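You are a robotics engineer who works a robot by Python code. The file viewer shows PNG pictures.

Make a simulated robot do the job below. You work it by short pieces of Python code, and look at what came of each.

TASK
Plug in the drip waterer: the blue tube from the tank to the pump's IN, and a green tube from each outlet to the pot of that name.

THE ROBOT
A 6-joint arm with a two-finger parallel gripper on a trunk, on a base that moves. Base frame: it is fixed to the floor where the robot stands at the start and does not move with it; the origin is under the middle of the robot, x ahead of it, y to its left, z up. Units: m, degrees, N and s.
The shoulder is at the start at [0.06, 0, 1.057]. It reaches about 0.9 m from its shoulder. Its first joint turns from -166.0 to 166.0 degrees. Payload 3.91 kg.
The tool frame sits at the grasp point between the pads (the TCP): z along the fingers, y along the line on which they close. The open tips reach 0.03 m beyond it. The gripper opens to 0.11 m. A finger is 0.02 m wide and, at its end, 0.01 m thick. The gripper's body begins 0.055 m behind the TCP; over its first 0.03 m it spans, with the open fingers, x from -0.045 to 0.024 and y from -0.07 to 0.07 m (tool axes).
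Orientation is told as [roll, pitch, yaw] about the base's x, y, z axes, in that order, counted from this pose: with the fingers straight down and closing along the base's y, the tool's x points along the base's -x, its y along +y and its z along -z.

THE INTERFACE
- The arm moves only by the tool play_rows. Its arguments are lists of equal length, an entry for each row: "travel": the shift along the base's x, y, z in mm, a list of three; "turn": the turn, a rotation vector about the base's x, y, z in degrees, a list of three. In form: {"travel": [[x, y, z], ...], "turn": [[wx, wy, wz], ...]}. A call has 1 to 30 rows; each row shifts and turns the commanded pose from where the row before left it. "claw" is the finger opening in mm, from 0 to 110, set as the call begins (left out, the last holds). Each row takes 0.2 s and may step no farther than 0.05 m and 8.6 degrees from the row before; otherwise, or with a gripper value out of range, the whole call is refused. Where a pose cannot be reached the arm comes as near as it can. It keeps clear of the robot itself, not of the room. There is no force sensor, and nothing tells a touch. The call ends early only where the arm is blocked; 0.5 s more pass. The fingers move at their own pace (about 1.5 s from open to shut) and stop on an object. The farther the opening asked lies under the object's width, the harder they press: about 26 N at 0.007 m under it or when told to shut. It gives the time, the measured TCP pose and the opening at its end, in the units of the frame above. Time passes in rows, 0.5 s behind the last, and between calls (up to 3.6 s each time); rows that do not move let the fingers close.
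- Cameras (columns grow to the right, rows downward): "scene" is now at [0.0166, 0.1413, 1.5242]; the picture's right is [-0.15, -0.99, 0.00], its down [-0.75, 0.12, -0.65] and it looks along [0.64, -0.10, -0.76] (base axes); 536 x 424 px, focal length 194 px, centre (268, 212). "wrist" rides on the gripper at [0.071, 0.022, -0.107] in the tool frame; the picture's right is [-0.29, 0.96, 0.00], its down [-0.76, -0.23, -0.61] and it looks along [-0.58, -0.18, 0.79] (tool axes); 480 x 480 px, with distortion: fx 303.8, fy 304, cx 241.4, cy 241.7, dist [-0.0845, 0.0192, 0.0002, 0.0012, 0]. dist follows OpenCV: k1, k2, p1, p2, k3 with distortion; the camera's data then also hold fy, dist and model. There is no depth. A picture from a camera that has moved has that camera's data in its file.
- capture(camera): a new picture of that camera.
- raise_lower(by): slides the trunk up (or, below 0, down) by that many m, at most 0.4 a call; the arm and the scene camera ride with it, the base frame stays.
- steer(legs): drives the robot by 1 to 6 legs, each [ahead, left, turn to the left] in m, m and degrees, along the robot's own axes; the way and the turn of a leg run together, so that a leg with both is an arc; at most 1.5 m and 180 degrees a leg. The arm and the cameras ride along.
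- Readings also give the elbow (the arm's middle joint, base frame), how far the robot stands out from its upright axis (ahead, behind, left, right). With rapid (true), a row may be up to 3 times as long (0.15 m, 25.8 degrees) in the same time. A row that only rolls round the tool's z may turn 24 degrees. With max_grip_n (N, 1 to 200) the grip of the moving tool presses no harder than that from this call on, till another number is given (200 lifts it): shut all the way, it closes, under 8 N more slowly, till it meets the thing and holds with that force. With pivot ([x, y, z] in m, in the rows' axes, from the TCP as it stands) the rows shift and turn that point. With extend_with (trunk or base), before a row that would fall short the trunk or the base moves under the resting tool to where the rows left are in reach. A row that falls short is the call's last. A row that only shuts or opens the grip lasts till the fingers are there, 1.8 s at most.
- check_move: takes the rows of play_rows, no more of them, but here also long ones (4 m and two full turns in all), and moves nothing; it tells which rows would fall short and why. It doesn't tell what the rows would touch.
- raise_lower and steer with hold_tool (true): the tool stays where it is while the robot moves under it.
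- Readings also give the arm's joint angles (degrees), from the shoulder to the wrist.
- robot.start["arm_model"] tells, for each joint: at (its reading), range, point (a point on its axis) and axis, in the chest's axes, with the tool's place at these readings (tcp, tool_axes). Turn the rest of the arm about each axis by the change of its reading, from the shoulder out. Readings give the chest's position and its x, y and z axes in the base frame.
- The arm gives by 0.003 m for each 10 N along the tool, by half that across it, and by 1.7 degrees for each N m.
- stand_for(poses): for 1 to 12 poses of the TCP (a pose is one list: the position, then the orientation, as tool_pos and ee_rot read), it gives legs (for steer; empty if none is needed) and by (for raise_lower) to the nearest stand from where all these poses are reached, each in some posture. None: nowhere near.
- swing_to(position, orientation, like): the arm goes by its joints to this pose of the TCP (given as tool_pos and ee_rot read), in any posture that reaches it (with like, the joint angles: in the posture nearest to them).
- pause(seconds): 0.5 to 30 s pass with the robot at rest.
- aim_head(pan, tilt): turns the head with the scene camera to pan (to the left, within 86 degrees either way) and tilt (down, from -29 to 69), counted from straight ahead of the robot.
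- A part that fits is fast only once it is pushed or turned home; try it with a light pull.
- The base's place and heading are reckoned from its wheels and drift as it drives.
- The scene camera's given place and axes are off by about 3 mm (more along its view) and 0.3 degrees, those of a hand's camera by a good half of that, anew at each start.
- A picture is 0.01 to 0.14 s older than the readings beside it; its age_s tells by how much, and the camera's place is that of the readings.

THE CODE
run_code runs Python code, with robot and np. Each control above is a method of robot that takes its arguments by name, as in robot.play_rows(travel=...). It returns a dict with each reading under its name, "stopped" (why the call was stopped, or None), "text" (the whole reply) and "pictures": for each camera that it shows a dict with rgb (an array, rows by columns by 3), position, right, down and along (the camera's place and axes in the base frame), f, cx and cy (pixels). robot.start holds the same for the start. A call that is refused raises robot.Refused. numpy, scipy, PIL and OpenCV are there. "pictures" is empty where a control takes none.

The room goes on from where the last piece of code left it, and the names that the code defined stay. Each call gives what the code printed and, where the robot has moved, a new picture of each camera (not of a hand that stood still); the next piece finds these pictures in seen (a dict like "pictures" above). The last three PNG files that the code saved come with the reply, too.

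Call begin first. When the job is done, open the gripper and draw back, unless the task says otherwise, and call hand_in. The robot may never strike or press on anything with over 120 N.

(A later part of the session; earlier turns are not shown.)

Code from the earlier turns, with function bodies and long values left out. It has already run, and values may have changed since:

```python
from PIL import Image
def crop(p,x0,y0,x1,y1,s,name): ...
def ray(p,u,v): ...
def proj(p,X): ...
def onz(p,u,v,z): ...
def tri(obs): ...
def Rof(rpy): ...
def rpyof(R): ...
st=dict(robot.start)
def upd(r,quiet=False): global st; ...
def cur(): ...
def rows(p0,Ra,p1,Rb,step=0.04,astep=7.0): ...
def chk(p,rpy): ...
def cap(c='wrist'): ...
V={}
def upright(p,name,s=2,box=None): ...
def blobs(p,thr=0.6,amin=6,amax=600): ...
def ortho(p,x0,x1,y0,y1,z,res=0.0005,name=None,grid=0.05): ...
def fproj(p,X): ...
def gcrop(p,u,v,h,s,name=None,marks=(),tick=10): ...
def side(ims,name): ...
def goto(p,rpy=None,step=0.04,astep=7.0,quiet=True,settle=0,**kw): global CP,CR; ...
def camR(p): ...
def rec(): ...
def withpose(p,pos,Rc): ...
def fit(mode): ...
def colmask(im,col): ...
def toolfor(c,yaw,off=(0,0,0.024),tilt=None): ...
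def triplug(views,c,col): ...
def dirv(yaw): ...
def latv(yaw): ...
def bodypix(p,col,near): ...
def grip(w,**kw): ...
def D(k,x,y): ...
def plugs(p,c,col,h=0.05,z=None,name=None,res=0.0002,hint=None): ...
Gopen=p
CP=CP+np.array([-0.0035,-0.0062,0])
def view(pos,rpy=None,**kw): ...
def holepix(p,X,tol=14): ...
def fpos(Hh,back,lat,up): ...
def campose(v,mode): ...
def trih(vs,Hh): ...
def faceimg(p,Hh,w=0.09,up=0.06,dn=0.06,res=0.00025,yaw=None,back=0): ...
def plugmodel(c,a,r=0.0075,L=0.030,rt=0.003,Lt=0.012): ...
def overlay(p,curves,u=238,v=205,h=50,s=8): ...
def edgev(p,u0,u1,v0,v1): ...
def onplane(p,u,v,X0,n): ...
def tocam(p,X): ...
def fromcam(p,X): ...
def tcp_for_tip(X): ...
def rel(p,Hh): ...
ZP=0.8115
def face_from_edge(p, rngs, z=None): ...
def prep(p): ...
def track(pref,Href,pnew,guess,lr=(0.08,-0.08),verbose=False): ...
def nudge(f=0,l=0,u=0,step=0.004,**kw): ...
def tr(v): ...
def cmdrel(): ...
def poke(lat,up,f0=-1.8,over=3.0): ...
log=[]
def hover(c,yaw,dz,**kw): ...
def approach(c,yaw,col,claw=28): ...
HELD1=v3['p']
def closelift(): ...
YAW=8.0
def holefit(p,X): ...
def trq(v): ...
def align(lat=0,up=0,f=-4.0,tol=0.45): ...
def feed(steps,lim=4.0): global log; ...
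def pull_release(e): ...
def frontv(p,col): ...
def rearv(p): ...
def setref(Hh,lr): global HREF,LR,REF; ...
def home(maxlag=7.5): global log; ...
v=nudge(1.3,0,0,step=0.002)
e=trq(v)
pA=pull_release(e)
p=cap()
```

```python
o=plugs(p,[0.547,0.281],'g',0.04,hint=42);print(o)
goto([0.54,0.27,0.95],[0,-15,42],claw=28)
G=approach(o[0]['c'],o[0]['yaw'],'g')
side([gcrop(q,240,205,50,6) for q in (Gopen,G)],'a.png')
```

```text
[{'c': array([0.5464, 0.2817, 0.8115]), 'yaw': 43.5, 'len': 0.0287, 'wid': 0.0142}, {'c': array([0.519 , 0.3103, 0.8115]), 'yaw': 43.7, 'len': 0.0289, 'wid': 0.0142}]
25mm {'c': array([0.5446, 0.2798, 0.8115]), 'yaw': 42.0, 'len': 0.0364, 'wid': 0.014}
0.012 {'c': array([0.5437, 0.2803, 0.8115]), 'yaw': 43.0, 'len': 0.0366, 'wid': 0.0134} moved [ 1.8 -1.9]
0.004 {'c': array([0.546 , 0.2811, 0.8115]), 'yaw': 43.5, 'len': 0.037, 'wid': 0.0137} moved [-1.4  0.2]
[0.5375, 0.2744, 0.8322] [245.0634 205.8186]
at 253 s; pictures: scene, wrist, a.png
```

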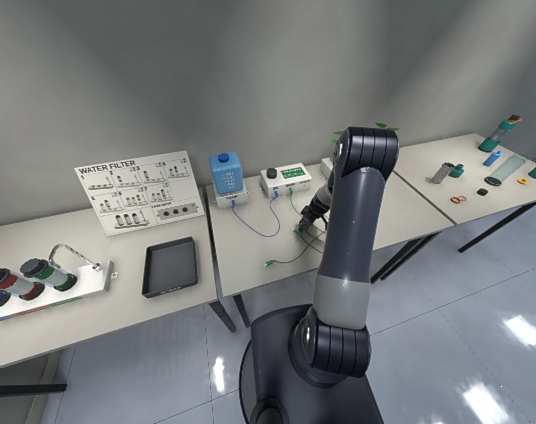

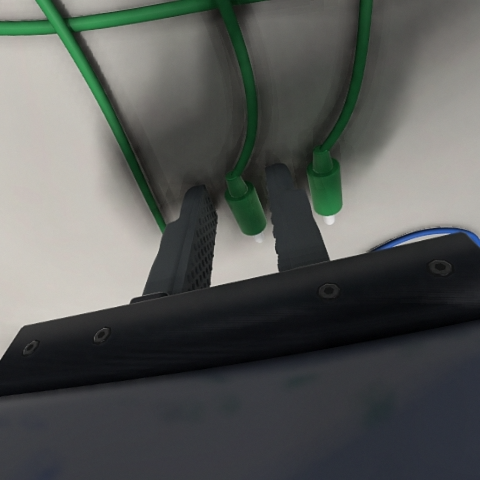

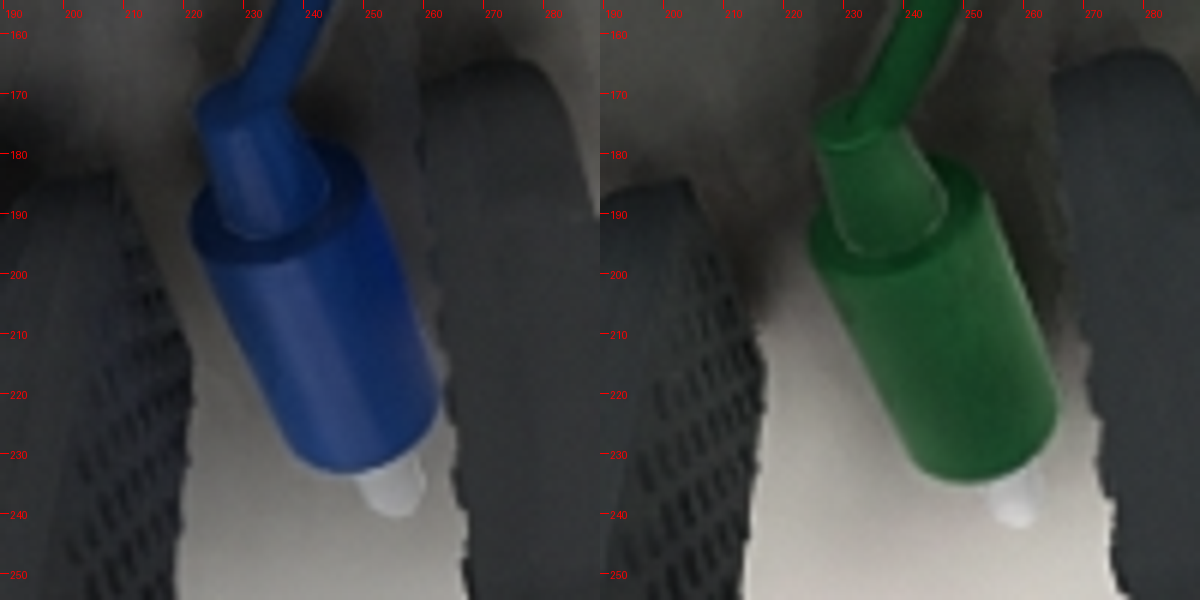

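```python
Hd=closelift()
if st['gripper_width']>0.012:
    print(chk([0.45,0.0,0.84],[0,-15,-55]))
    goto([0.52,0.23,0.93],[0,-15,25],step=0.015,astep=5)
    goto([0.49,0.08,0.95],[0,-15,-25],step=0.015,astep=5)
    goto([0.455,0.0,0.88],[0,-15,-55],step=0.015,astep=5)
    goto([0.455,0.0,0.8345],step=0.008,settle=2,quiet=False)
    p=cap();gcrop(p,240,205,100,3,'a.png',tick=20)
    grip(28)
    goto([0.455,0.0,0.90],step=0.015)
    goto([0.50,0.2,1.06],[0,20,8],claw=110,settle=2);p=cap();V['g3']=p
    ortho(p,0.3,0.7,-0.08,0.52,0.807,0.0005,'b.png')
```

```text
t 254.1 pos [0.5371, 0.2745, 0.8322] rot [0.0, -14.9, 42.2] w 0.0137 j [18.3, 49.2, 0.0, 94.2, 25.1, 31.7, -81.7] stop None
t 256.3 pos [0.5369, 0.2754, 0.859] rot [0.1, -14.9, 42.2] w 0.0137 j [18.2, 45.4, 0.0, 94.4, 22.9, 35.1, -78.9] stop None
every row is in reach
t 264.2 pos [0.452, 0.0001, 0.833] rot [-0.1, -14.9, -55.7] w 0.0137 j [44.6, 52.4, 0.0, 85.9, -6.1, 27.0, 15.8] stop None
t 265.0 pos [0.4515, -0.0002, 0.8335] rot [-0.1, -14.9, -55.7] w 0.0288 j [44.7, 52.3, 0.0, 85.9, -6.0, 27.1, 15.7] stop None
at 269 s; pictures: scene, wrist, a.png, b.png
```

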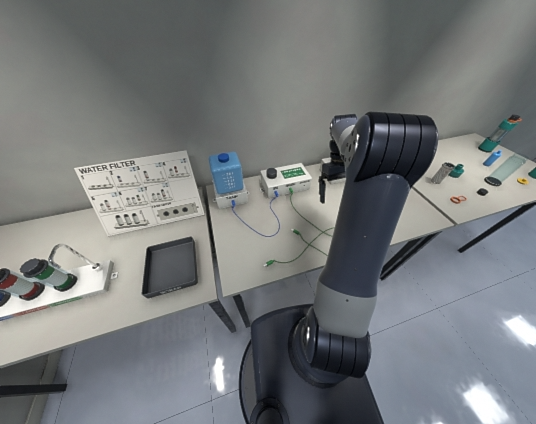

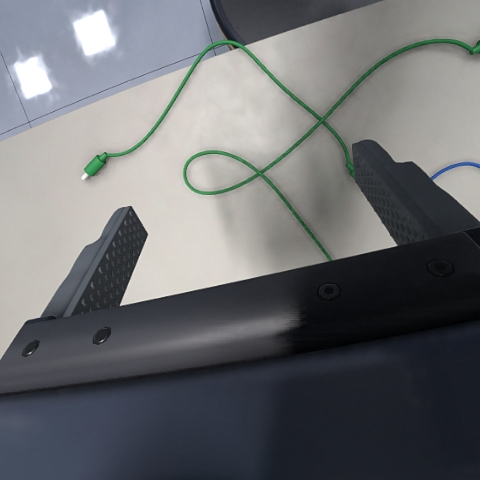

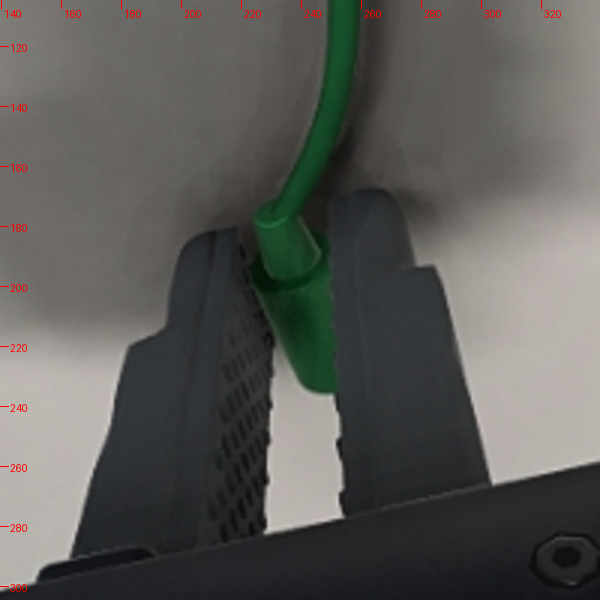

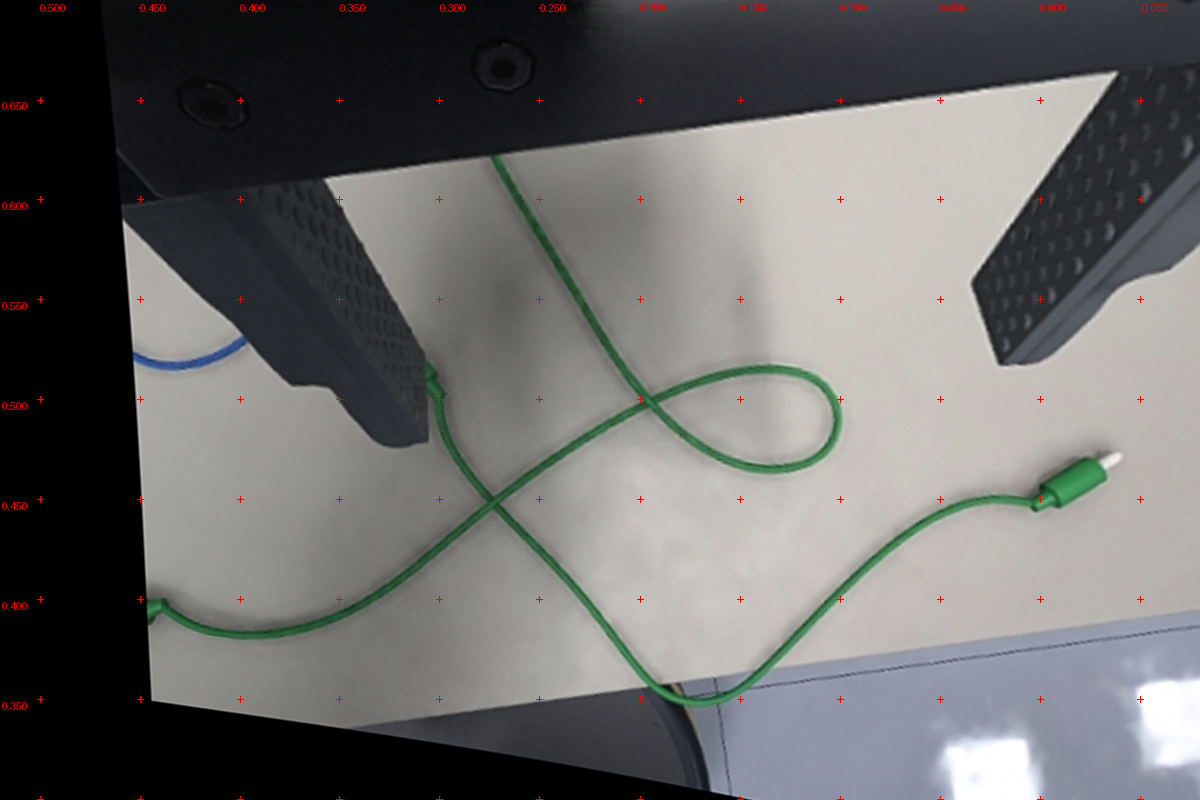

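```python
goto([0.42,0.42,0.98],[0,-15,70],claw=30)
c=np.array([0.391,0.451,ZP])
P,R=hover(c,110,0.07);p=cap()
o=plugs(p,c,'g',0.06,hint=110);print(o)
G=approach(o[0]['c'],o[0]['yaw'],'g')
side([gcrop(q,240,205,50,6) for q in (Gopen,G)],'a.png')
```

```text
[{'c': array([0.3925, 0.4527, 0.8115]), 'yaw': 109.7, 'len': 0.0345, 'wid': 0.0143}]
25mm {'c': array([0.3939, 0.452 , 0.8115]), 'yaw': 109.9, 'len': 0.0359, 'wid': 0.0142}
0.012 {'c': array([0.3939, 0.4517, 0.8115]), 'yaw': 110.2, 'len': 0.0373, 'wid': 0.0137} moved [7.1 0.8]
0.004 {'c': array([0.3926, 0.4531, 0.8115]), 'yaw': 110.4, 'len': 0.0369, 'wid': 0.0138} moved [0.1 1. ]
[0.398, 0.4454, 0.8309] [247.4598 205.2288]
at 278 s; pictures: scene, wrist, a.png
```

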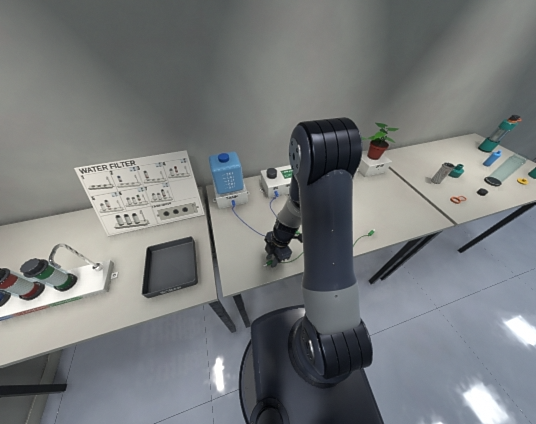

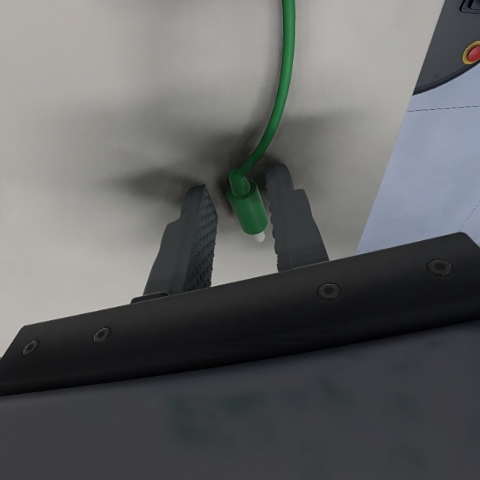

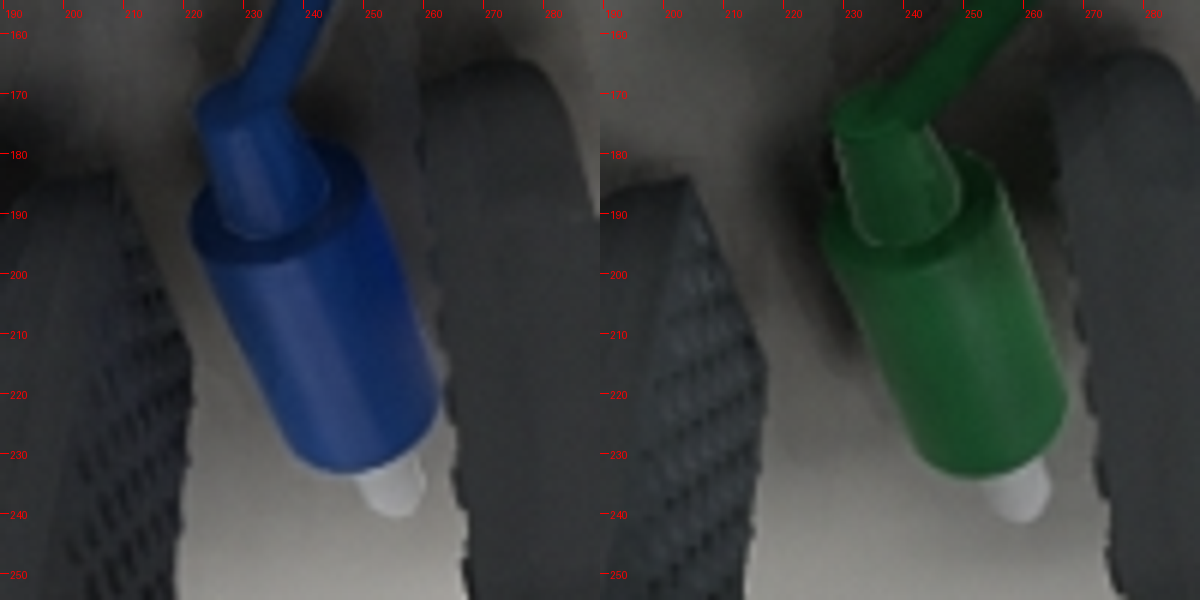

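```python
def trim(p,col):
    for it in range(2):
        b=bodypix(p,col,[242,204]);d=onz(p,*b,ZP)-onz(p,242.5,203.8,ZP)
        print('pix',b,'d',d*1000)
        if np.linalg.norm(d)<0.0011: break
        goto(CP+[0,0,0.003],step=0.003);goto(CP+d,step=0.003);goto(CP-[0,0,0.003],step=0.003,settle=2);p=cap()
    print(bodypix(p,col,[242,204]),st['tool_pos']);return p
G=trim(G,'g')
Hd=closelift()
if st['gripper_width']>0.012:
    goto([0.42,0.40,1.0],[0,-15,95],step=0.02,astep=5)
    goto([0.48,0.25,1.18],[0,-15,55],step=0.02,astep=5)
    goto([0.55,0.10,1.27],[0,-15,15],step=0.02,astep=5)
    goto([0.57,0.02,1.25],[0,-15,YAW],step=0.02,astep=5,settle=2,quiet=False)
    p=cap()
    side([gcrop(q,240,205,50,5) for q in (HELD1,Hd,p)],'a.png')
    crop(cap('scene'),220,110,440,290,4,'b.png')
```

```text
pix [247.4598 205.2288] d [-2.4997  0.9945  0.    ]
pix [242.1514 201.6856] d [ 0.2608 -1.4094  0.    ]
[243.624  204.5249] [0.3948, 0.4472, 0.8324]
t 282.8 pos [0.3944, 0.4467, 0.8324] rot [0.0, -15.0, 109.8] w 0.0134 j [-3.6, 41.5, 0.0, 114.9, 28.6, 31.2, -132.2] stop None
t 284.9 pos [0.3954, 0.447, 0.8587] rot [0.0, -15.0, 109.9] w 0.0134 j [-3.6, 36.8, 0.0, 114.9, 25.4, 35.3, -128.4] stop None
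t 294.5 pos [0.5646, 0.0201, 1.2484] rot [0.0, -14.8, 7.6] w 0.0134 j [40.3, 46.0, 0.0, 19.0, 11.4, 104.5, -44.3] stop None
at 294 s; pictures: scene, wrist, a.png, b.png
```

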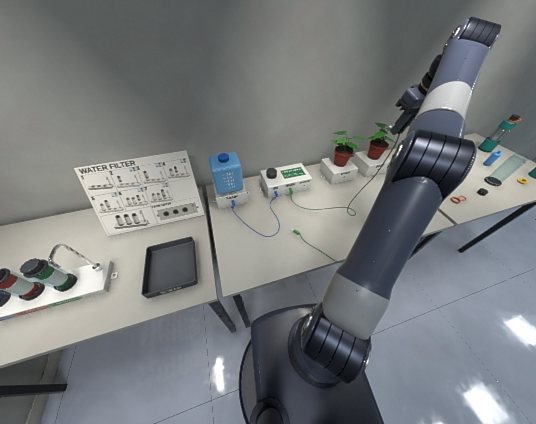

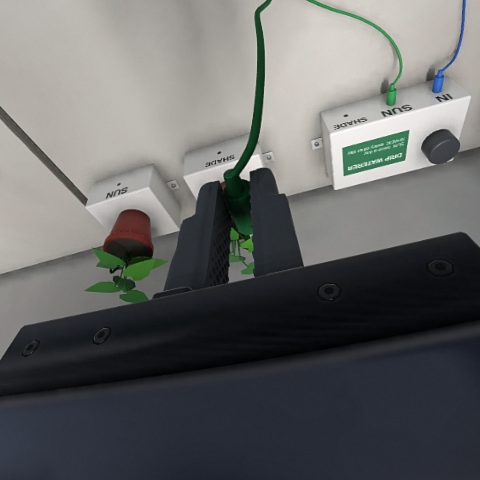

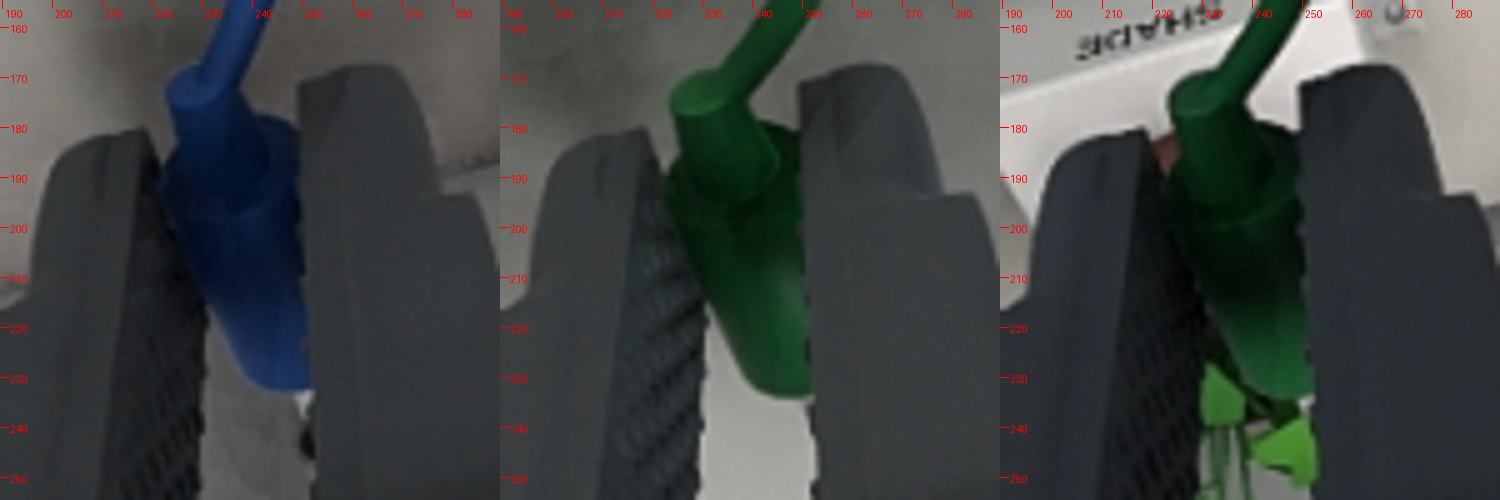

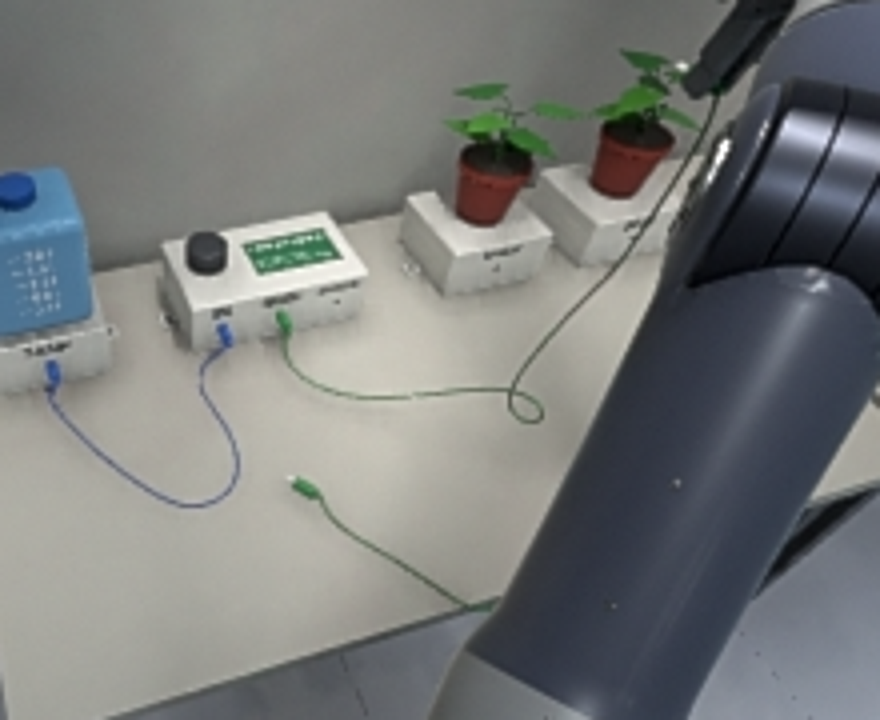

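```python
P0=cur()[0]
r=upd(robot.steer(legs=[[0.06,-0.42,0]],hold_tool=True));print(r['robot x, y, heading'],cur()[0]-P0,cur()[0]-CP,r['stopped'])
CP=cur()[0]
goto([0.60,-0.15,1.22],[0,-15,YAW],step=0.015,settle=3,quiet=False)
r=upd(robot.aim_head(pan=5,tilt=49))
crop(cap('scene'),130,100,400,300,4,'b.png')
```

```text
t 303.5 pos [0.5674, 0.0293, 1.2473] rot [0.0, -14.9, 8.1] w 0.0134 j [-9.3, 10.2, 0.0, 70.4, -0.4, 84.4, 1.3] stop None
[0.0866, -0.0414, 0.2] [ 0.0028  0.0092 -0.0011] [-0.0026  0.0093 -0.0027] None
t 306.8 pos [0.6009, -0.1504, 1.2201] rot [0.0, -14.9, 8.1] w 0.0134 j [16.8, 17.3, 0.0, 66.8, 6.2, 82.3, -24.8] stop None
t 308.0 pos [0.6009, -0.1503, 1.2201] rot [0.0, -14.9, 8.1] w 0.0134 j [16.8, 17.2, 0.0, 66.8, 6.2, 82.3, -24.8] stop None
at 308 s; pictures: scene, wrist, b.png
```

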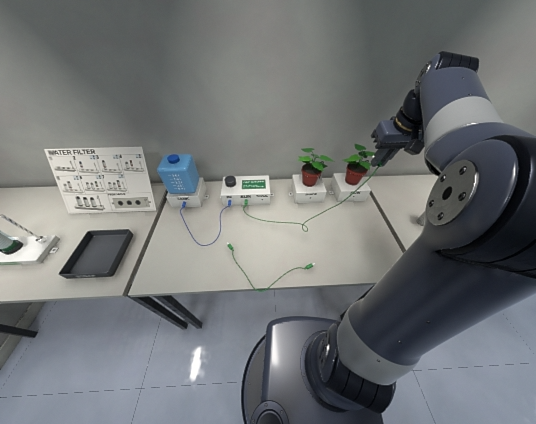

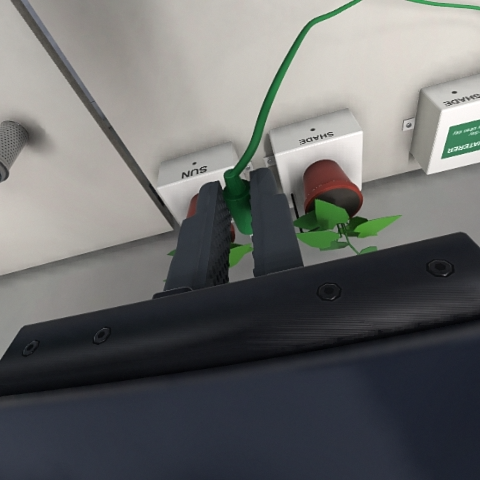

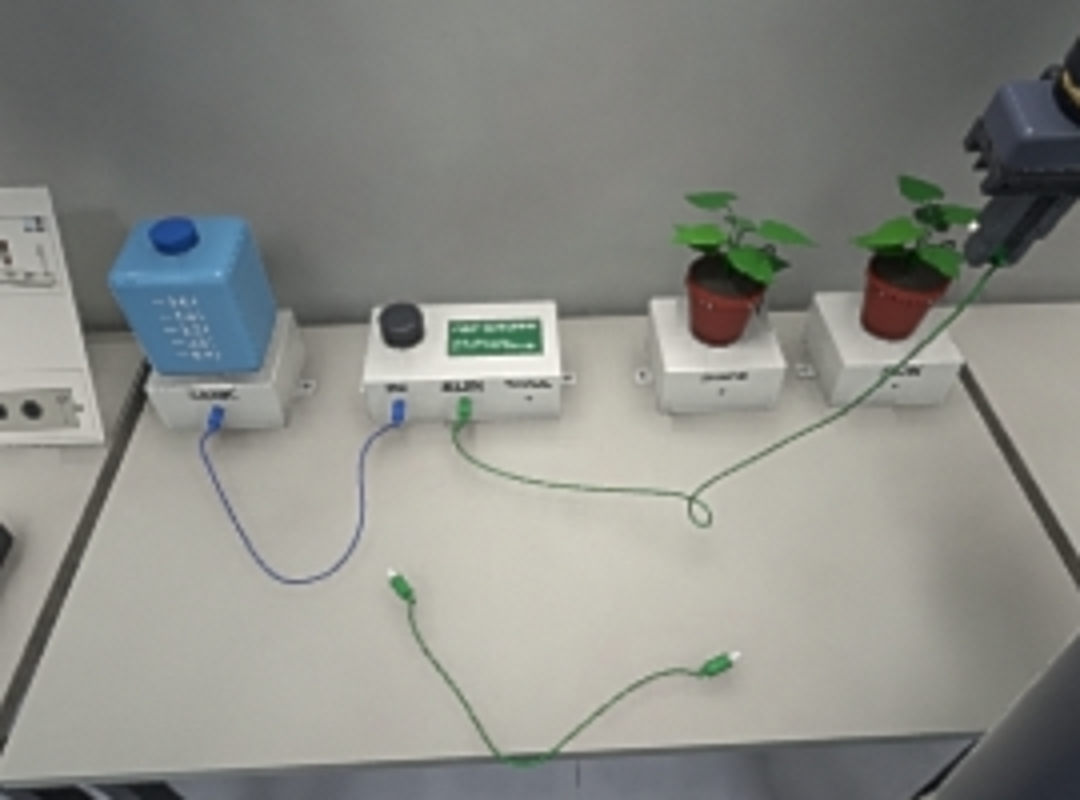

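```python
r=upd(robot.raise_lower(by=0.08));CP=cur()[0]
print(chk([0.52,0.04,1.40],[0,-25,YAW]))
goto([0.54,0.02,1.30],[0,-20,YAW],step=0.015)
goto([0.52,0.04,1.40],[0,-25,YAW],step=0.01,settle=6,quiet=False)
crop(cap('scene'),160,60,430,300,4,'b.png')
```

```text
t 309.5 pos [0.6015, -0.1523, 1.2984] rot [0.0, -14.9, 8.1] w 0.0134 j [16.8, 17.3, 0.0, 66.9, 6.2, 82.2, -24.8] stop None
every row is in reach
t 316.6 pos [0.5207, 0.0408, 1.4003] rot [-0.2, -24.8, 8.2] w 0.0134 j [-13.2, -0.3, 0.0, 70.4, -2.3, 85.2, 4.8] stop None
at 317 s; pictures: scene, wrist, b.png
```

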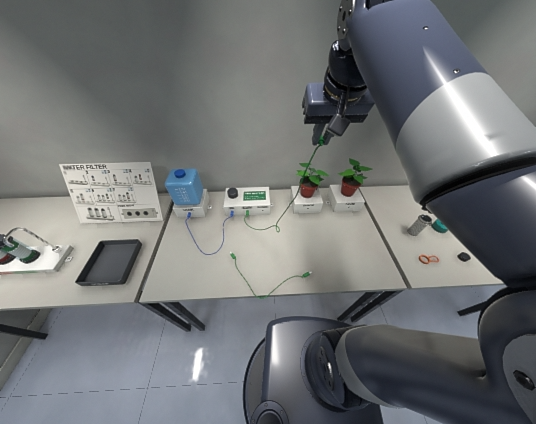

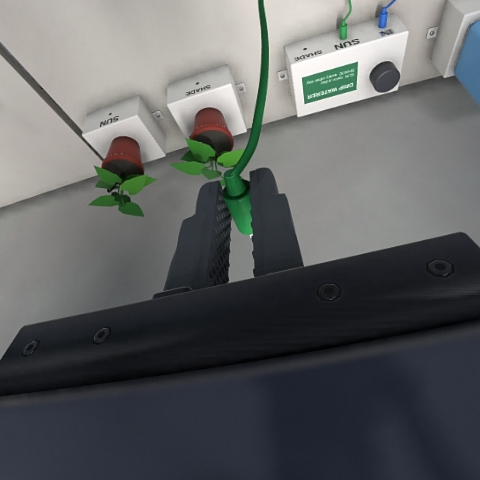

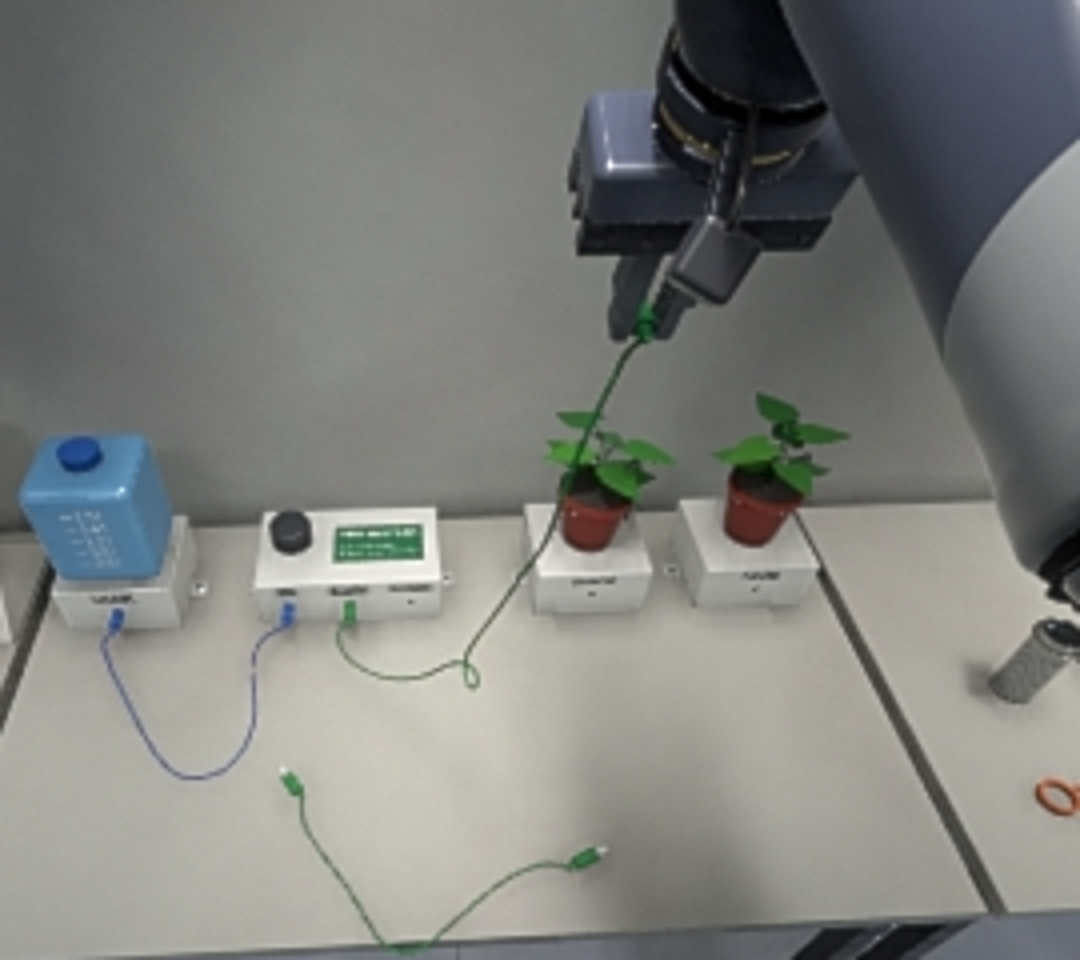

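```python
goto([0.55,-0.02,1.30],[0,-10,YAW],step=0.015)
s0=cap('scene')
def spin(pos,y0,y1,tilt,step=0.02):
    n=int(np.ceil(abs(y1-y0)/40));p0=CP.copy()
    for i in range(1,n+1):
        r=goto(p0+(np.array(pos)-p0)*i/n,[0,-tilt,y0+(y1-y0)*i/n],step=step,astep=6)
        if r['stopped']: break
    print(st['tool_pos'],st['ee_rot'],st['joint angles'],st['gripper_width'])
spin([0.55,-0.05,1.25],YAW,150,5)
robot.pause(seconds=2)
s1=cap('scene')
ims=[Image.fromarray(np.array(s['rgb']).astype(np.uint8)).crop((220,130,380,290)).resize((800,800),Image.BICUBIC) for s in(s0,s1)];side(ims,'a.png')
```

```text
[0.5498, -0.0473, 1.2501] [-0.1, -4.8, 149.9] [2.7, 17.5, 0.0, 73.9, 2.4, 92.9, -152.5] 0.0134
at 328 s; pictures: scene, wrist, a.png
```

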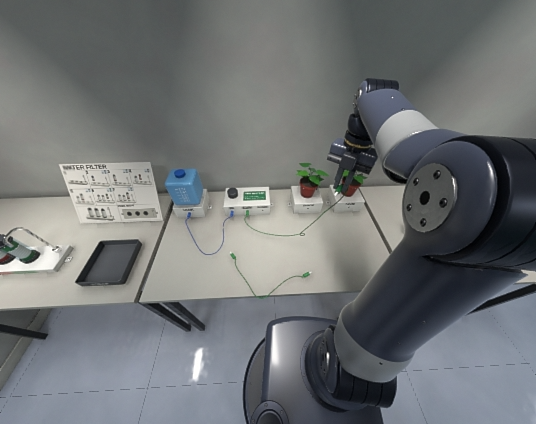

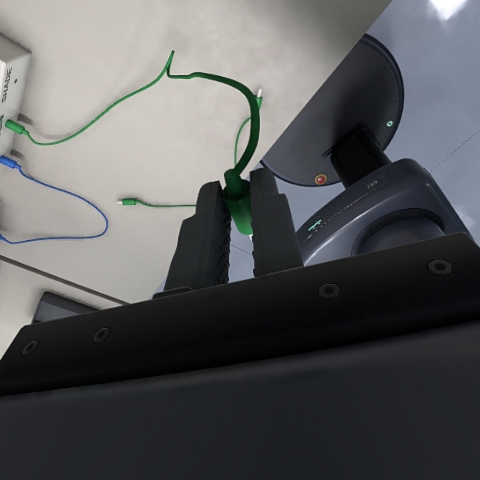

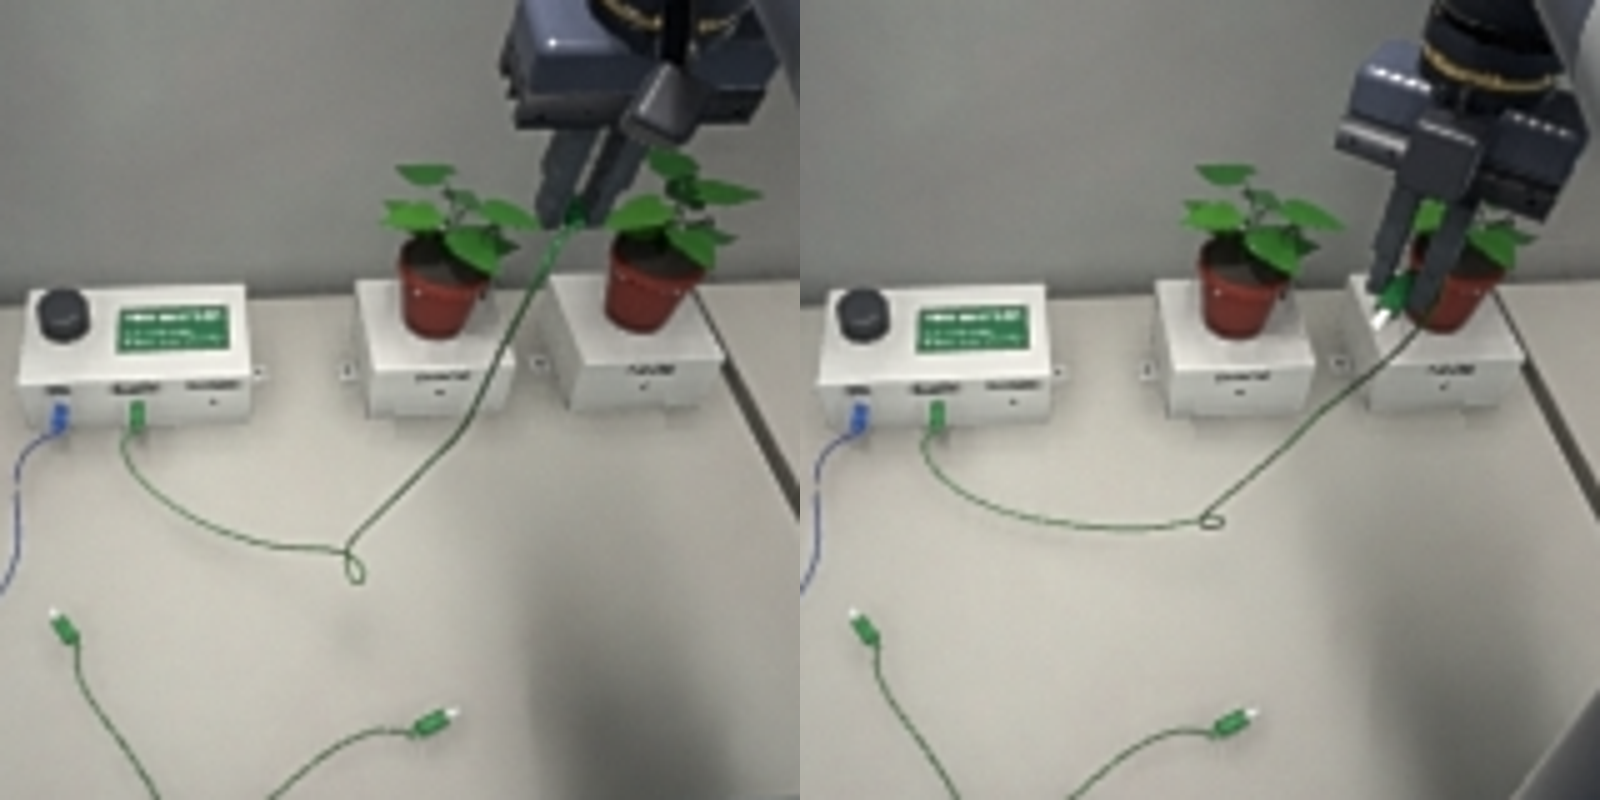

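```python
p=seen['wrist'];gcrop(p,185,80,50,8,'a.png')
r=upd(robot.raise_lower(by=-0.08));CP=CP+[0,0,-0.08];print(cur()[0]-CP)
goto([0.60,-0.12,1.05],[0,-15,140],step=0.015,settle=2,quiet=False)
p=cap();Image.fromarray(np.array(p['rgb']).astype(np.uint8)).crop((0,0,480,300)).resize((1440,900),Image.BICUBIC).save('b.png')
crop(cap('scene'),220,150,400,300,5,'c.png')
```

```text
t 329.8 pos [0.5506, -0.0479, 1.1718] rot [-0.1, -4.8, 149.8] w 0.0134 j [2.7, 17.5, 0.0, 73.6, 2.4, 93.1, -152.4] stop None
[0.0006 0.0021 0.0018]
t 332.3 pos [0.6001, -0.1177, 1.0511] rot [0.1, -14.8, 140.0] w 0.0134 j [12.9, 35.6, 0.0, 70.2, 6.6, 87.4, -153.9] stop None
at 332 s; pictures: scene, wrist, a.png, b.png, c.png
```

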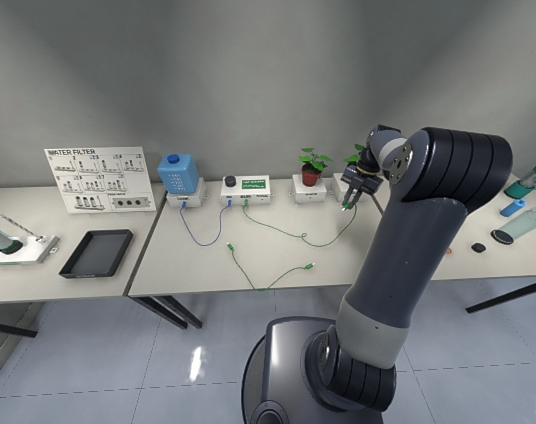

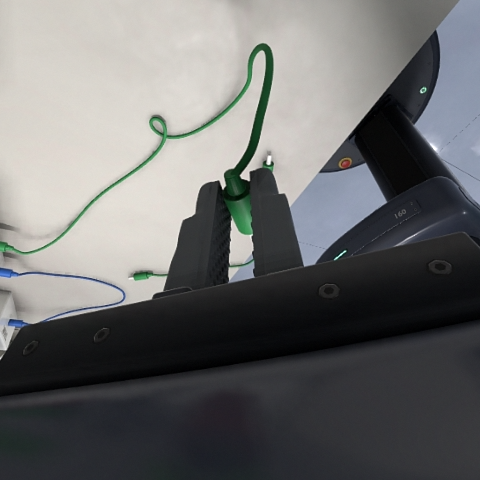

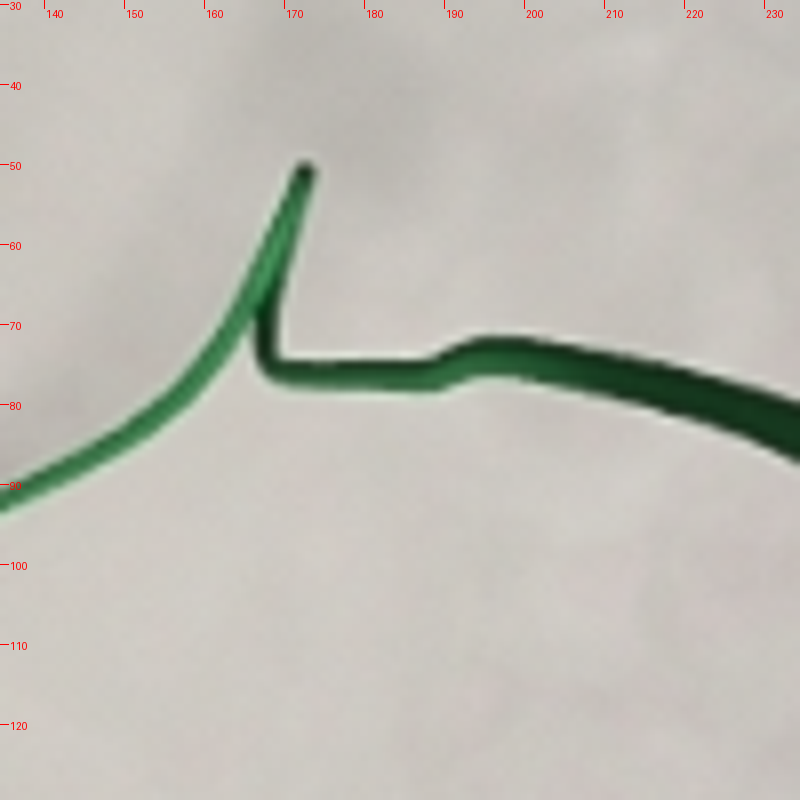

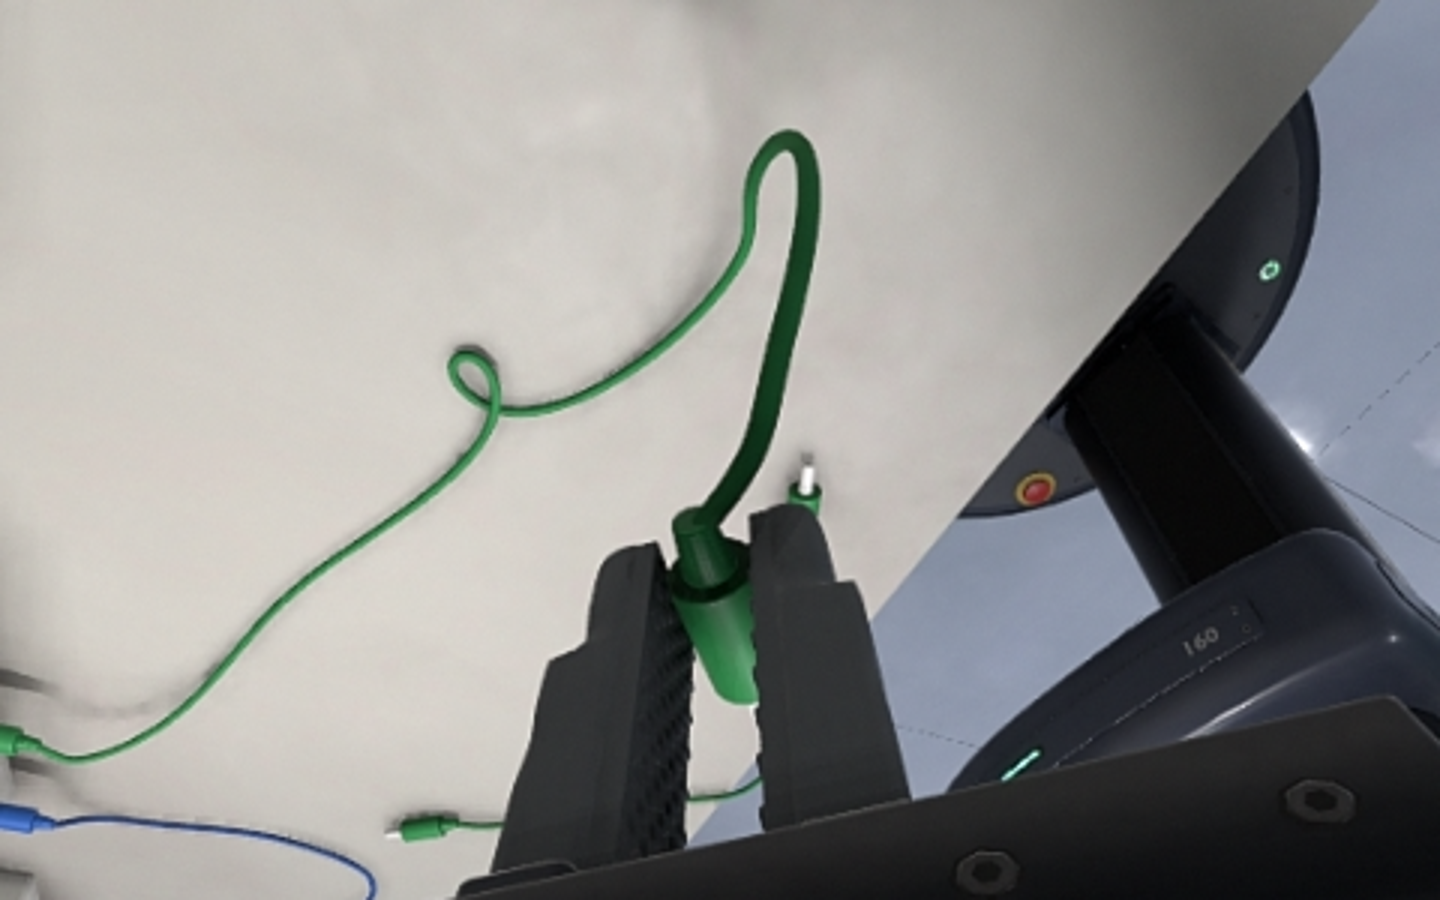

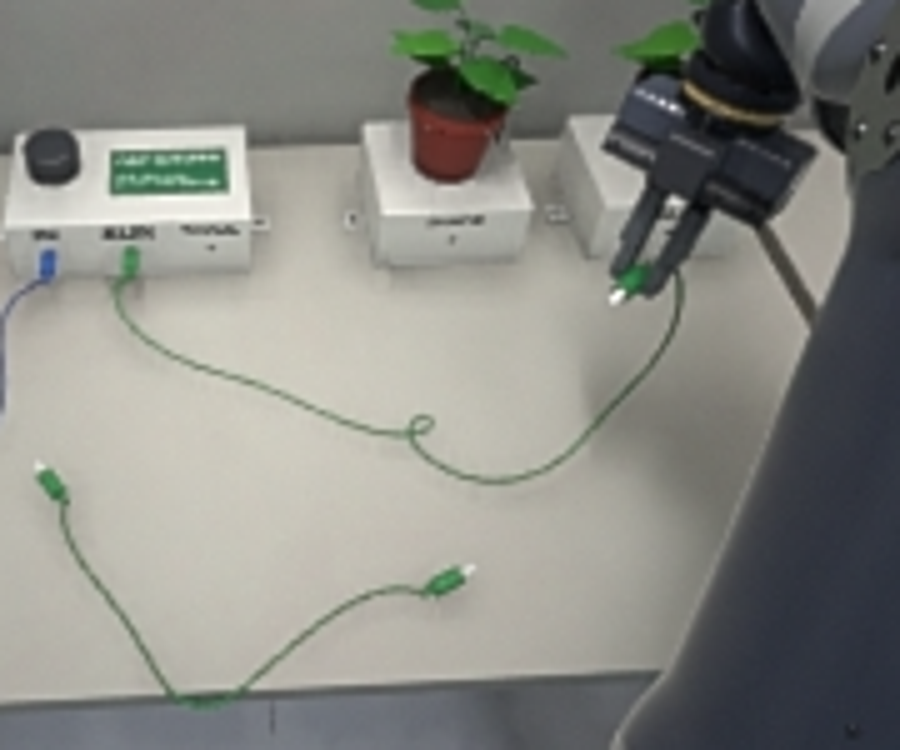

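```python
goto([0.68,-0.17,0.98],[0,-15,138],step=0.015,quiet=False)
goto([0.66,-0.24,0.90],[0,-15,132],step=0.015,quiet=False)
goto([0.58,-0.25,0.86],[0,-15,130],step=0.012,settle=2,quiet=False)
p=cap();Image.fromarray(np.array(p['rgb']).astype(np.uint8)).crop((0,0,480,300)).resize((960,600),Image.BICUBIC).save('b.png')
crop(cap('scene'),220,150,400,300,5,'c.png')
```

```text
t 334.4 pos [0.6774, -0.1696, 0.981] rot [-0.4, -14.8, 138.4] w 0.0134 j [16.5, 53.4, 0.0, 52.0, 6.6, 87.8, -155.7] stop None
t 337.0 pos [0.6597, -0.2384, 0.8995] rot [0.0, -15.0, 132.1] w 0.0134 j [23.8, 60.3, 0.0, 53.8, 6.3, 79.6, -157.6] stop None
t 339.1 pos [0.58, -0.2494, 0.8605] rot [-0.1, -15.0, 130.1] w 0.0134 j [28.5, 55.1, 0.0, 72.8, 6.1, 66.1, -161.6] stop None
at 339 s; pictures: scene, wrist, b.png, c.png
```

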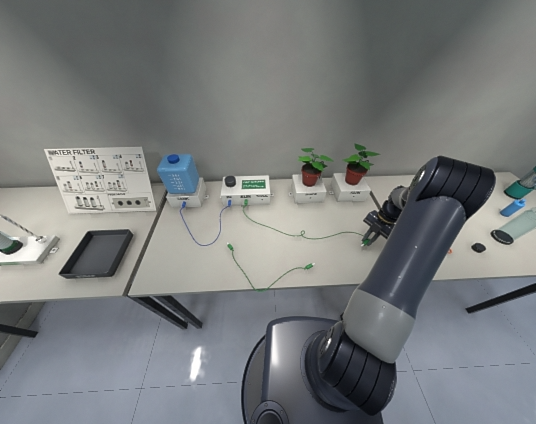

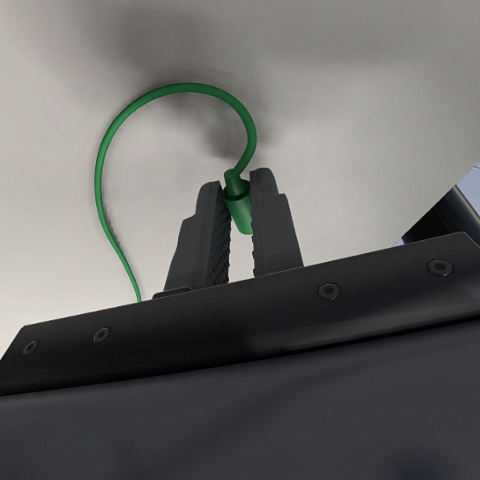

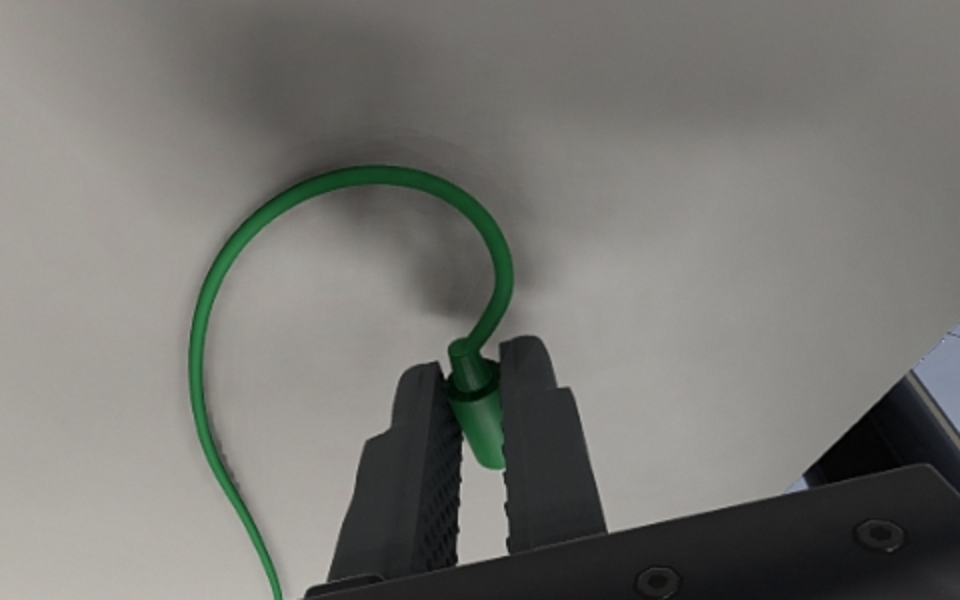

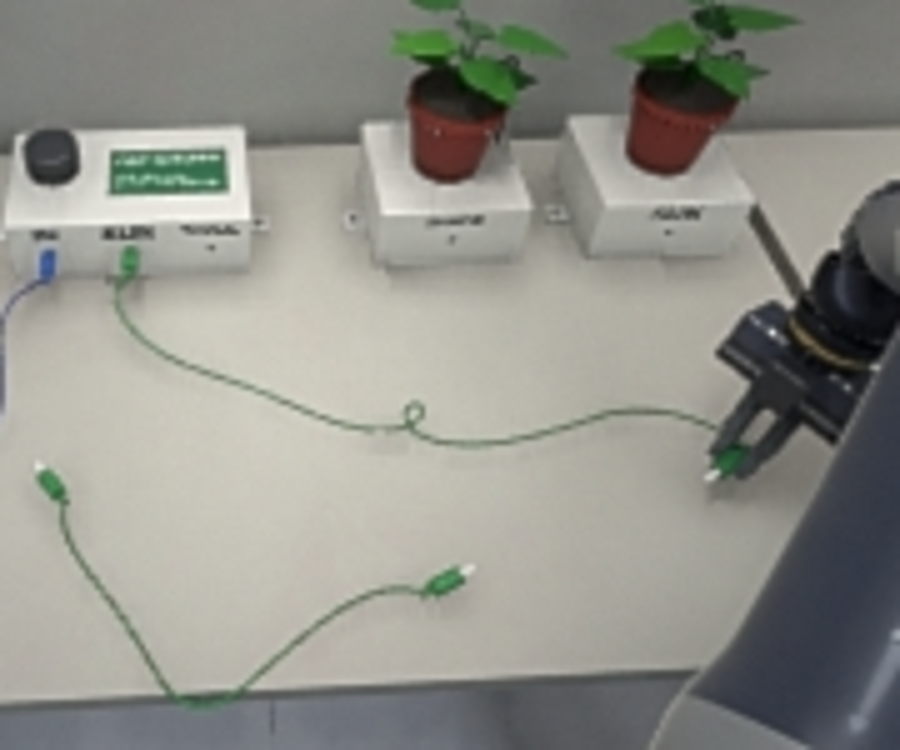

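```python
goto([0.57,-0.24,0.845],[0,-15,137],step=0.01,quiet=False)
goto([0.57,-0.24,0.8335],step=0.005,settle=2,quiet=False)
grip(36);robot.pause(seconds=1);p0=cap()
goto([0.57,-0.24,0.90],step=0.015,settle=2);p=cap()
o=plugs(p,[0.565,-0.235],'g',0.06,hint=137,name='a.png');print(o)
gcrop(p0,240,190,100,3,'b.png',tick=20)
```

```text
t 340.1 pos [0.5684, -0.2387, 0.846] rot [0.0, -15.2, 136.9] w 0.0134 j [27.4, 55.5, 0.0, 75.6, 4.6, 63.5, -166.7] stop None
t 341.2 pos [0.5701, -0.2386, 0.8354] rot [0.0, -15.1, 136.9] w 0.0134 j [27.4, 56.8, 0.0, 75.6, 4.6, 62.2, -166.8] stop None
t 342.0 pos [0.5708, -0.2385, 0.8338] rot [0.0, -15.2, 136.9] w 0.0358 j [27.3, 56.9, 0.0, 75.4, 4.6, 62.4, -166.7] stop None
[{'c': array([ 0.5613, -0.2341,  0.8115]), 'yaw': 133.0, 'len': 0.0338, 'wid': 0.0143}]
at 345 s; pictures: scene, wrist, a.png, b.png
```

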